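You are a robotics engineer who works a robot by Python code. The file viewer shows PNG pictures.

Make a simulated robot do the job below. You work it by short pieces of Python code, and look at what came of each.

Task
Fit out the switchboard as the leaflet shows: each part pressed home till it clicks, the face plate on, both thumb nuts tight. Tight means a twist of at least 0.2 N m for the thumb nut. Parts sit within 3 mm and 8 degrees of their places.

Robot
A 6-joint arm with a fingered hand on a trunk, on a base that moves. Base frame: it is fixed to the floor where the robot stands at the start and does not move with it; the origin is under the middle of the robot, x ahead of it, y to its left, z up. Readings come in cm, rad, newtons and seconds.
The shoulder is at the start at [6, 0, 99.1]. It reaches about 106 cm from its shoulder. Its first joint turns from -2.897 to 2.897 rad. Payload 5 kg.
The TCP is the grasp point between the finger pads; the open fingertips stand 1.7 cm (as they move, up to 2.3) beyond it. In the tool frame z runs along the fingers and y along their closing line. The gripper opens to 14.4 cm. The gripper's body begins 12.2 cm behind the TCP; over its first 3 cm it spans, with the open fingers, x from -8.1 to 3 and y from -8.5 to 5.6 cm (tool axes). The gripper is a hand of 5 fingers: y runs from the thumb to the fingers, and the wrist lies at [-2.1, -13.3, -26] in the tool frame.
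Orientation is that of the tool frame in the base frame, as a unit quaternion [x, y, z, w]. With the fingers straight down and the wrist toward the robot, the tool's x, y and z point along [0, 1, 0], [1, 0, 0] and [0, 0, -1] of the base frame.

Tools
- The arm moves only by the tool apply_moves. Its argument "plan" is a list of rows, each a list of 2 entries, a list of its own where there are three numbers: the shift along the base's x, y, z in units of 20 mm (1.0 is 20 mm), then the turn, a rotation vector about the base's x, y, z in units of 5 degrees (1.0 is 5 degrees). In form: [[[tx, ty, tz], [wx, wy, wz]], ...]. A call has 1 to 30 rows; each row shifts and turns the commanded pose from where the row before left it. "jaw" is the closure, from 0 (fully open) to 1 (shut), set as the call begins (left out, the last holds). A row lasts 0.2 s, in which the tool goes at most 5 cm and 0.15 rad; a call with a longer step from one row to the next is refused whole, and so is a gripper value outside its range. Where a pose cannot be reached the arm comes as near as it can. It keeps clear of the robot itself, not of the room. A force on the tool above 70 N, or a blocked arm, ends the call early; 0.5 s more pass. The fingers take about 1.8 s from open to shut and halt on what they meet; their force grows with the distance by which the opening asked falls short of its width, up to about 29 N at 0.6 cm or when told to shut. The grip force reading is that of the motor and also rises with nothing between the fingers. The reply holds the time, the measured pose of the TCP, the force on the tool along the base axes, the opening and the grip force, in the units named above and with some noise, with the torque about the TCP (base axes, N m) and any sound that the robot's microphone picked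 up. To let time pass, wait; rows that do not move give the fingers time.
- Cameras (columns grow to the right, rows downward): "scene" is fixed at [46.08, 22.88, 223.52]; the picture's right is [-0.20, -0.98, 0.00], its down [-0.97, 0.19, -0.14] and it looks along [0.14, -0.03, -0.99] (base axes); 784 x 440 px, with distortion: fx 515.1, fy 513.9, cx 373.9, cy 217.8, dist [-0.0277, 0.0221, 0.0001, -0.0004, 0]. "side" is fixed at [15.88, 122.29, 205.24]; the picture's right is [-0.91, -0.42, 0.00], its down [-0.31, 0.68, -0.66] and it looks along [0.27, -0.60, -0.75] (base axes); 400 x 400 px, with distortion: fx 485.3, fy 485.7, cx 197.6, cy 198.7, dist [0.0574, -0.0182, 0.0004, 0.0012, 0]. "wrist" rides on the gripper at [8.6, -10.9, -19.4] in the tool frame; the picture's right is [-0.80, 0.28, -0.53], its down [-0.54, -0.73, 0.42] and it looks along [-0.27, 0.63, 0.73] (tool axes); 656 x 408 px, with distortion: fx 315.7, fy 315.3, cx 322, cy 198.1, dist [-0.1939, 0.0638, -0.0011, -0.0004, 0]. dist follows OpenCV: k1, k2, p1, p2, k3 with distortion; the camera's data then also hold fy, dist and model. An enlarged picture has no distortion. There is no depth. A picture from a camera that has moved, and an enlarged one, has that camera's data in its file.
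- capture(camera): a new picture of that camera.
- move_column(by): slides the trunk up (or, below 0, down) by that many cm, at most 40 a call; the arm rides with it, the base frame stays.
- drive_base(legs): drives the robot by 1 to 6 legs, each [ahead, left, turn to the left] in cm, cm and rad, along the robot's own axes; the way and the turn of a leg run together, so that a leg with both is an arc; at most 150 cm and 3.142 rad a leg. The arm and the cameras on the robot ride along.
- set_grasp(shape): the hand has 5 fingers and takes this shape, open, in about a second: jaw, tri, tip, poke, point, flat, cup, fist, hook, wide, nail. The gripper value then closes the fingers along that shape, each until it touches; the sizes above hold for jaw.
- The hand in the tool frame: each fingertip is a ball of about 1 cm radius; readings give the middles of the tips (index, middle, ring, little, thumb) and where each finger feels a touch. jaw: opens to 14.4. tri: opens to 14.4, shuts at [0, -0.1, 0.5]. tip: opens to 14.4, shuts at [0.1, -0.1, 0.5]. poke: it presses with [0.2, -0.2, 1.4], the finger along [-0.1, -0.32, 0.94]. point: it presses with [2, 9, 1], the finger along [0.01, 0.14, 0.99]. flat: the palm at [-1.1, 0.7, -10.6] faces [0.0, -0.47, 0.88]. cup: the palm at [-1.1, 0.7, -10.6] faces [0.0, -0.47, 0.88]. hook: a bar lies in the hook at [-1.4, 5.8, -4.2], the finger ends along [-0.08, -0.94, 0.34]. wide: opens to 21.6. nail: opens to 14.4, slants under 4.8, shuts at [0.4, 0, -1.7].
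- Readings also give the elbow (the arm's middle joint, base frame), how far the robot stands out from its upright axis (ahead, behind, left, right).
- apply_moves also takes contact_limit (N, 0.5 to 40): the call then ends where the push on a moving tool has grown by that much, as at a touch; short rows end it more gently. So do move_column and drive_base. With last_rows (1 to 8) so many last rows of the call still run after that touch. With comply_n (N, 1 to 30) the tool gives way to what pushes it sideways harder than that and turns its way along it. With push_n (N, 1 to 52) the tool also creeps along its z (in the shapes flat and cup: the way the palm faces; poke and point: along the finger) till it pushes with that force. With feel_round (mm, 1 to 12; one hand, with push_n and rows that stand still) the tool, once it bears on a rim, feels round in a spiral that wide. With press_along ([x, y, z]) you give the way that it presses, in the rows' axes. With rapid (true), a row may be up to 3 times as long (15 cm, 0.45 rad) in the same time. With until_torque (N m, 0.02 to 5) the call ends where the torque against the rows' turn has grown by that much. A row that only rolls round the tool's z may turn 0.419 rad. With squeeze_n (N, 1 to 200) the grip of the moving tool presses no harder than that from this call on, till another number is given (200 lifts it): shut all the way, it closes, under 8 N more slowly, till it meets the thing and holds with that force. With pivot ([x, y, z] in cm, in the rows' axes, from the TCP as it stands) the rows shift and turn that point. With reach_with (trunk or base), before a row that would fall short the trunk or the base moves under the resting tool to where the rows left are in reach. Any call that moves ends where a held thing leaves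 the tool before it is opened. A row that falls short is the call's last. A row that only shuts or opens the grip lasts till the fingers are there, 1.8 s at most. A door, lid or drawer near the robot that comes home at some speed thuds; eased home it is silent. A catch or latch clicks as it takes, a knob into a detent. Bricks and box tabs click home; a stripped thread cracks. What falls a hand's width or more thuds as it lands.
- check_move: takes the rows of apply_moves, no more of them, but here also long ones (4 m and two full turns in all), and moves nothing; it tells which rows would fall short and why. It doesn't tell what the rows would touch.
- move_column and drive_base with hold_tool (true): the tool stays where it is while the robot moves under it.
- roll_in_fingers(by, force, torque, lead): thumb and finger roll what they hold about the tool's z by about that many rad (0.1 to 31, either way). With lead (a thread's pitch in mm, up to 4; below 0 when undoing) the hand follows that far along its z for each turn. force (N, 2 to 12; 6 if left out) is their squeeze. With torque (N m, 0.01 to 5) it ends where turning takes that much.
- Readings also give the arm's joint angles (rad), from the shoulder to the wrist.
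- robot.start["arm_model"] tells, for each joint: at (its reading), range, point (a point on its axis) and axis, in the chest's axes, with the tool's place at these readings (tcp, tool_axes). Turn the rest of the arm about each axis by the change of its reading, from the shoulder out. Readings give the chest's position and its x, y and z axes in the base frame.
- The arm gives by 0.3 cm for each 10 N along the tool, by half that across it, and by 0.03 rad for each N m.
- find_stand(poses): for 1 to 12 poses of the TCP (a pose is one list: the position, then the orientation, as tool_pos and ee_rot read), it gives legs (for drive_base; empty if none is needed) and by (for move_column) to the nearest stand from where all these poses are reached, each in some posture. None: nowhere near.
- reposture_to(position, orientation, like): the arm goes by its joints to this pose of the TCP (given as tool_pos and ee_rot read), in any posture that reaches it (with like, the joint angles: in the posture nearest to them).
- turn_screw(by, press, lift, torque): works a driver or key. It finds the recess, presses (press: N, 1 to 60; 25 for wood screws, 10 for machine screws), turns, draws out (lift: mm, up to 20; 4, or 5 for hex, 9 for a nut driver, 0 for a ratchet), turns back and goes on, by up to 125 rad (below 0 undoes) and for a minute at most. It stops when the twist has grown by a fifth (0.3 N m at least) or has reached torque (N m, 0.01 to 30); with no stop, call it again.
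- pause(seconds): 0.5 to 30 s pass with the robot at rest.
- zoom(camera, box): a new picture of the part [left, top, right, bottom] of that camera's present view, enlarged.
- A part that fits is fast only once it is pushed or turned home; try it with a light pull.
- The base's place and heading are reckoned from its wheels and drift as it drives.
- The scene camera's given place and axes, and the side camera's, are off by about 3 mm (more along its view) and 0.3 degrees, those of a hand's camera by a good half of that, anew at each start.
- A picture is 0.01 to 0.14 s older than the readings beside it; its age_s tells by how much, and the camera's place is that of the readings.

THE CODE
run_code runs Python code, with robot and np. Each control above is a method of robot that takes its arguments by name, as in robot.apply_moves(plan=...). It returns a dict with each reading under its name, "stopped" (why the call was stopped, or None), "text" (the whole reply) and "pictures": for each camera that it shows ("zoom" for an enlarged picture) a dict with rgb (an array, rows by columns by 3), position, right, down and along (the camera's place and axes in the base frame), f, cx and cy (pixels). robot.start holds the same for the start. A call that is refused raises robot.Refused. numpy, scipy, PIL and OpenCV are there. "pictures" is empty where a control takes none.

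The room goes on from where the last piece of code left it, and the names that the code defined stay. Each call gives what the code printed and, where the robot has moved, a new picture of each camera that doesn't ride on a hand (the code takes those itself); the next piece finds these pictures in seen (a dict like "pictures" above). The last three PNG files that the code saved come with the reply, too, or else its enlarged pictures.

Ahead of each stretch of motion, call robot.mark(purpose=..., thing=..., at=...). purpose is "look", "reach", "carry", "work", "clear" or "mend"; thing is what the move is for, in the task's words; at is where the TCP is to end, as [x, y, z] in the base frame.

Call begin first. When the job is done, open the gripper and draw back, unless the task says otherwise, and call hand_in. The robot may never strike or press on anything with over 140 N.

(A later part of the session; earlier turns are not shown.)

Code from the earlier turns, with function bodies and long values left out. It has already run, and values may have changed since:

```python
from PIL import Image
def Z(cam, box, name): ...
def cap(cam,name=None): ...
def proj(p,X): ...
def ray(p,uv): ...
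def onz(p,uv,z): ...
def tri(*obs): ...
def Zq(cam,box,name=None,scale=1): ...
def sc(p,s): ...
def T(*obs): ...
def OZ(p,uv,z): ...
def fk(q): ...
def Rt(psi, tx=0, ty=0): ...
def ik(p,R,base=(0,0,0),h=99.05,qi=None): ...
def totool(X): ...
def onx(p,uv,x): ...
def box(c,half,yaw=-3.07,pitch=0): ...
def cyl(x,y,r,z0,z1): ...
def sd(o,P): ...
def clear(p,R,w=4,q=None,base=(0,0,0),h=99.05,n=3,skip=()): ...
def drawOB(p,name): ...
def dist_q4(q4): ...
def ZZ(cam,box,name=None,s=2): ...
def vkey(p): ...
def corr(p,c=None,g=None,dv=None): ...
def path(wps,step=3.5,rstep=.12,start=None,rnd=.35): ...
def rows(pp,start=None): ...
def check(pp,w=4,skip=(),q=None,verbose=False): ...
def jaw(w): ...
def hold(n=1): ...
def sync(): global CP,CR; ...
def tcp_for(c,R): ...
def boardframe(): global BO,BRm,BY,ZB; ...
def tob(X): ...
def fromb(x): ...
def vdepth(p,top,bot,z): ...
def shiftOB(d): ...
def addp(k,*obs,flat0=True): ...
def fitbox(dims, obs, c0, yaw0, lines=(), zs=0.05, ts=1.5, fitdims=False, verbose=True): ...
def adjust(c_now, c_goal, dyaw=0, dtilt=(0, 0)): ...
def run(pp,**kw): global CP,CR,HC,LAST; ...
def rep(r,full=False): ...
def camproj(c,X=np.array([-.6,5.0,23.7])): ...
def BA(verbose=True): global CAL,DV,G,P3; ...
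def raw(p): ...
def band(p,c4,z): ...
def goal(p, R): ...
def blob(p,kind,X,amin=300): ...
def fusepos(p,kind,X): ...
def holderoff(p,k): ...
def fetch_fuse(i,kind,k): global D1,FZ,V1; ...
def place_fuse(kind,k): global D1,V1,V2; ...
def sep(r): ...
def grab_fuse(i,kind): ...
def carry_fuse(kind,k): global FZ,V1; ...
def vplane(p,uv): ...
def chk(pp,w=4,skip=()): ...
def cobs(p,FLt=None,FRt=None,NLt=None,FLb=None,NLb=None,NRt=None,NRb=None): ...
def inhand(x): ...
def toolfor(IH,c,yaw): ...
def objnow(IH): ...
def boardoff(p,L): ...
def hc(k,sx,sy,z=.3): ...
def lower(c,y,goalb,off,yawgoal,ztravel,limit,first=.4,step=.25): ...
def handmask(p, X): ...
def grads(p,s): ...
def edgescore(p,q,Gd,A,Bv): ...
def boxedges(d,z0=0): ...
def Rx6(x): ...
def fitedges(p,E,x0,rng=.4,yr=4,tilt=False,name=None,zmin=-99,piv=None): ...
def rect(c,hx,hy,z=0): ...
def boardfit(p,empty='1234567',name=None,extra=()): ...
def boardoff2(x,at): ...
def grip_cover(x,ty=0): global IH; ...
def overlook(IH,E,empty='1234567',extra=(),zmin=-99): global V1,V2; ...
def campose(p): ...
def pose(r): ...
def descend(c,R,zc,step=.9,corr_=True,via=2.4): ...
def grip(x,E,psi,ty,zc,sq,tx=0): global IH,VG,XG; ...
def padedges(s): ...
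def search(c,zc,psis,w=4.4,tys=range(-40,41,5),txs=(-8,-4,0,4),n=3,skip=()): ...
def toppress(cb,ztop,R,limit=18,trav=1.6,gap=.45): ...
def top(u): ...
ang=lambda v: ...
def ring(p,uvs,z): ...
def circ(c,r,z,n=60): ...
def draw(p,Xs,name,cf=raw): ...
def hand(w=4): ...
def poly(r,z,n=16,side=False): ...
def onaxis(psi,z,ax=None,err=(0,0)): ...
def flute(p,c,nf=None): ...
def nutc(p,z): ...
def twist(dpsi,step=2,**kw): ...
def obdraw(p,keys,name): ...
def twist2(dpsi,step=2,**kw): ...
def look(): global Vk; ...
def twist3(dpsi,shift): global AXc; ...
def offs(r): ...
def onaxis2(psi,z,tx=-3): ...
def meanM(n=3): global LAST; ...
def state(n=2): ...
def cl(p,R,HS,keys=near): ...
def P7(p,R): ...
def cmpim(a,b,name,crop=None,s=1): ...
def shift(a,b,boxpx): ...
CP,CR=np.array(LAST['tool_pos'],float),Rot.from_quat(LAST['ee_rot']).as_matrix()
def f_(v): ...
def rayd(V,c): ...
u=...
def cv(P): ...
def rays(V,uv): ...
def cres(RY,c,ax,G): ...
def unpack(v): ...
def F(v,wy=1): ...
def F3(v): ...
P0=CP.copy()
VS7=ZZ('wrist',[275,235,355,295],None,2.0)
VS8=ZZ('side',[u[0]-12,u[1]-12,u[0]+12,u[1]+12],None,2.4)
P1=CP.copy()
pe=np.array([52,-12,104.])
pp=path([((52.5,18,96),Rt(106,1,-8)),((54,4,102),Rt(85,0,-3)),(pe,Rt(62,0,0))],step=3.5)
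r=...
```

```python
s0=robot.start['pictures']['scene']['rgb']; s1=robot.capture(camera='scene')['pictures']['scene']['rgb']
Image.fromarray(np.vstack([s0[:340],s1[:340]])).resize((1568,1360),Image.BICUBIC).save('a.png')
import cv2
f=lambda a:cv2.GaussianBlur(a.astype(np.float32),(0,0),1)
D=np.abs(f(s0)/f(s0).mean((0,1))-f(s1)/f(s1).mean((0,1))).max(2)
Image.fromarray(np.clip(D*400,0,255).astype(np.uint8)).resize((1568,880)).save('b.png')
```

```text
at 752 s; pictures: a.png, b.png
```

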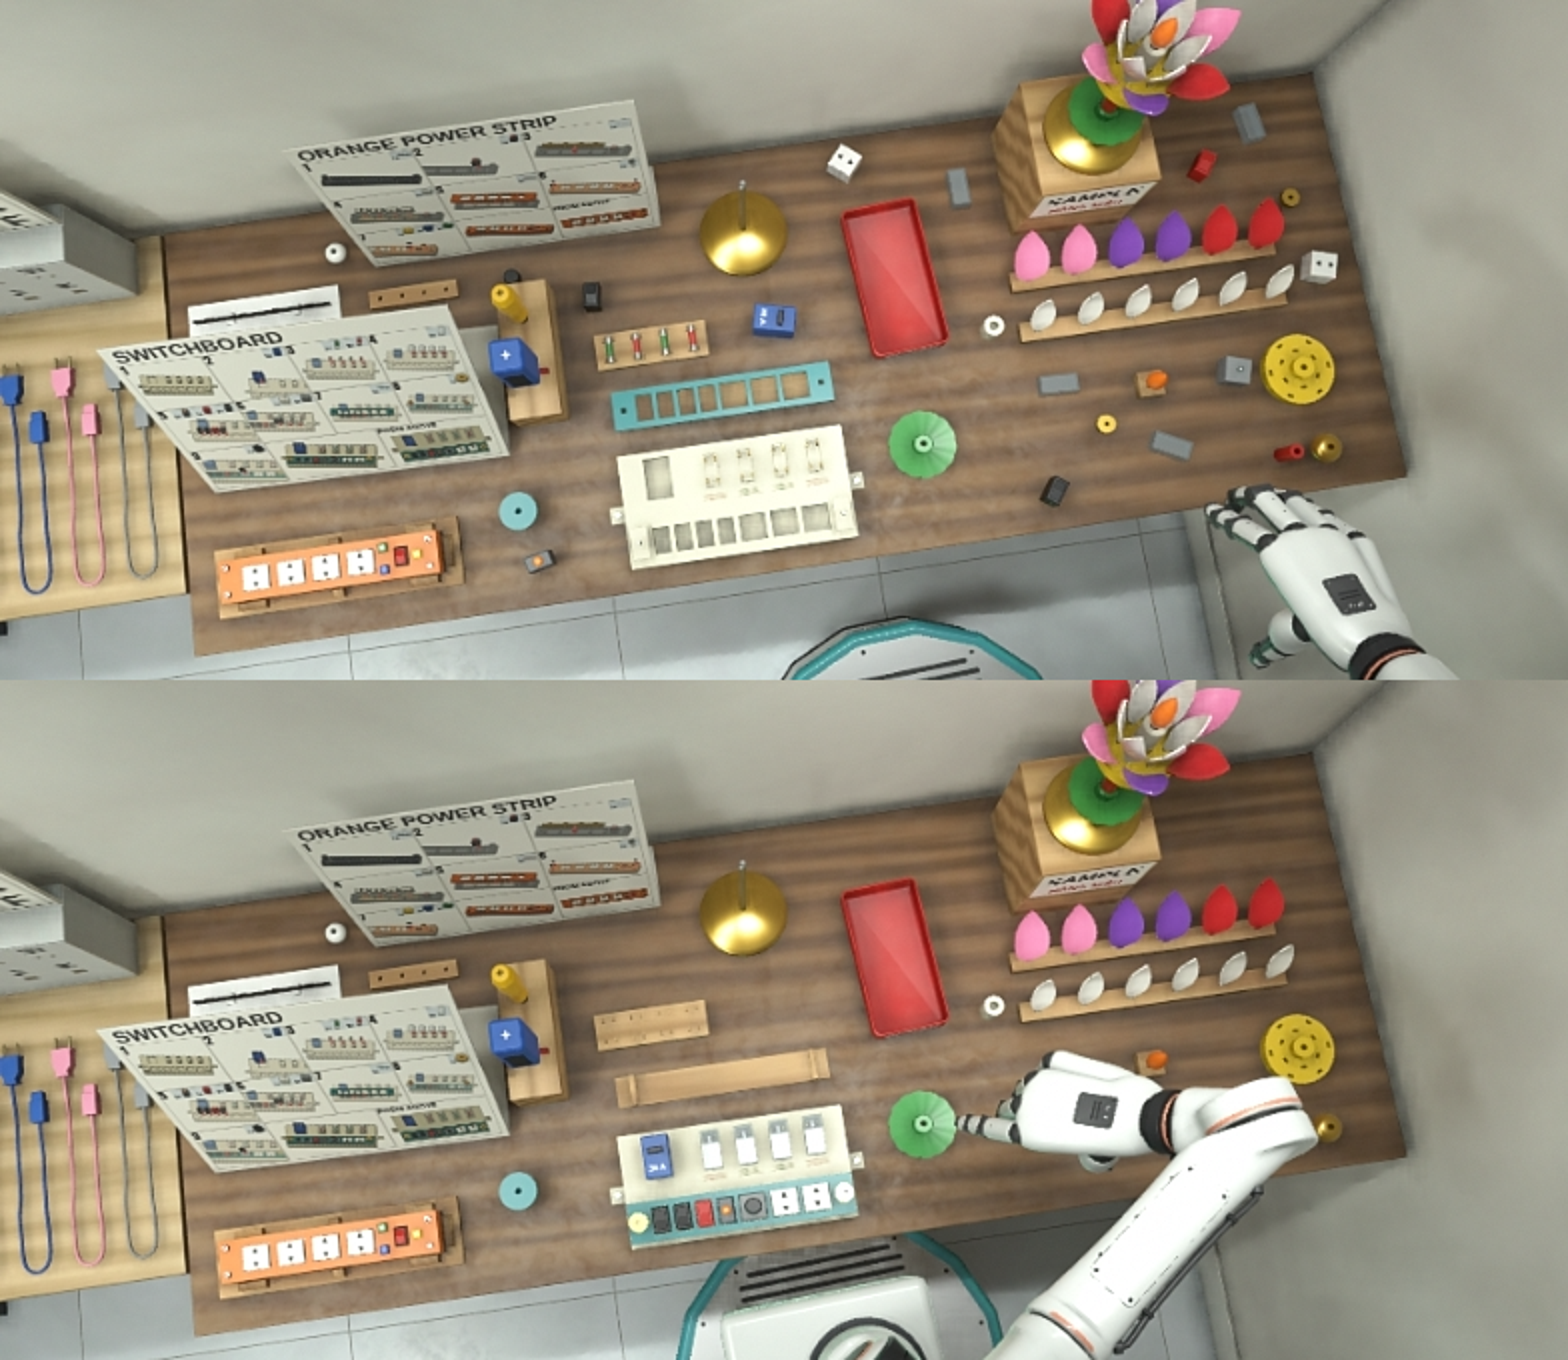

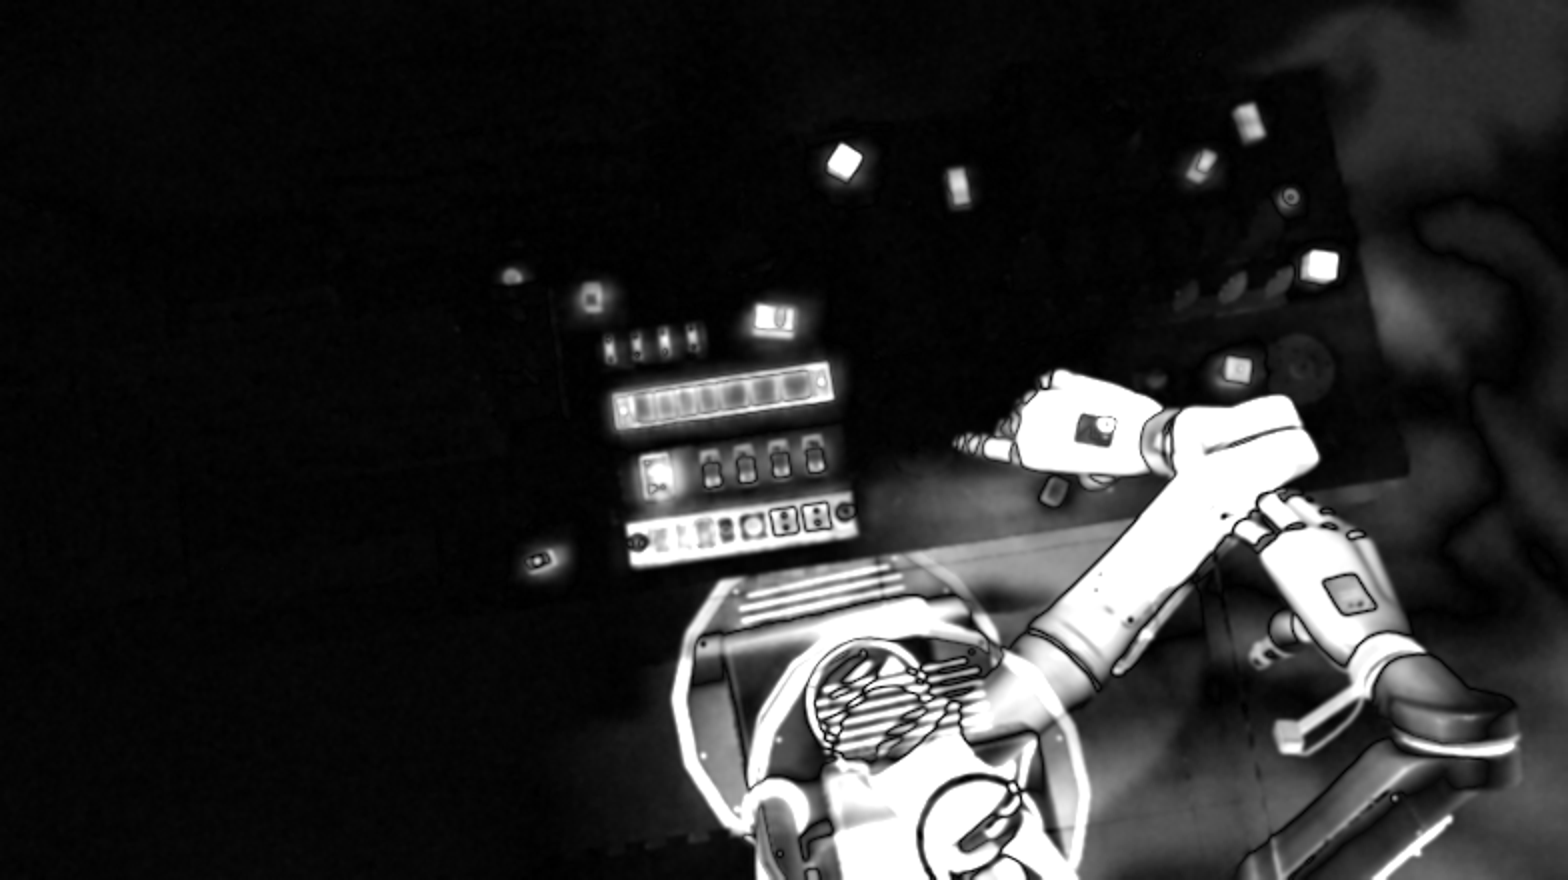

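Request:
hand_in()

```text
Handed in.
```

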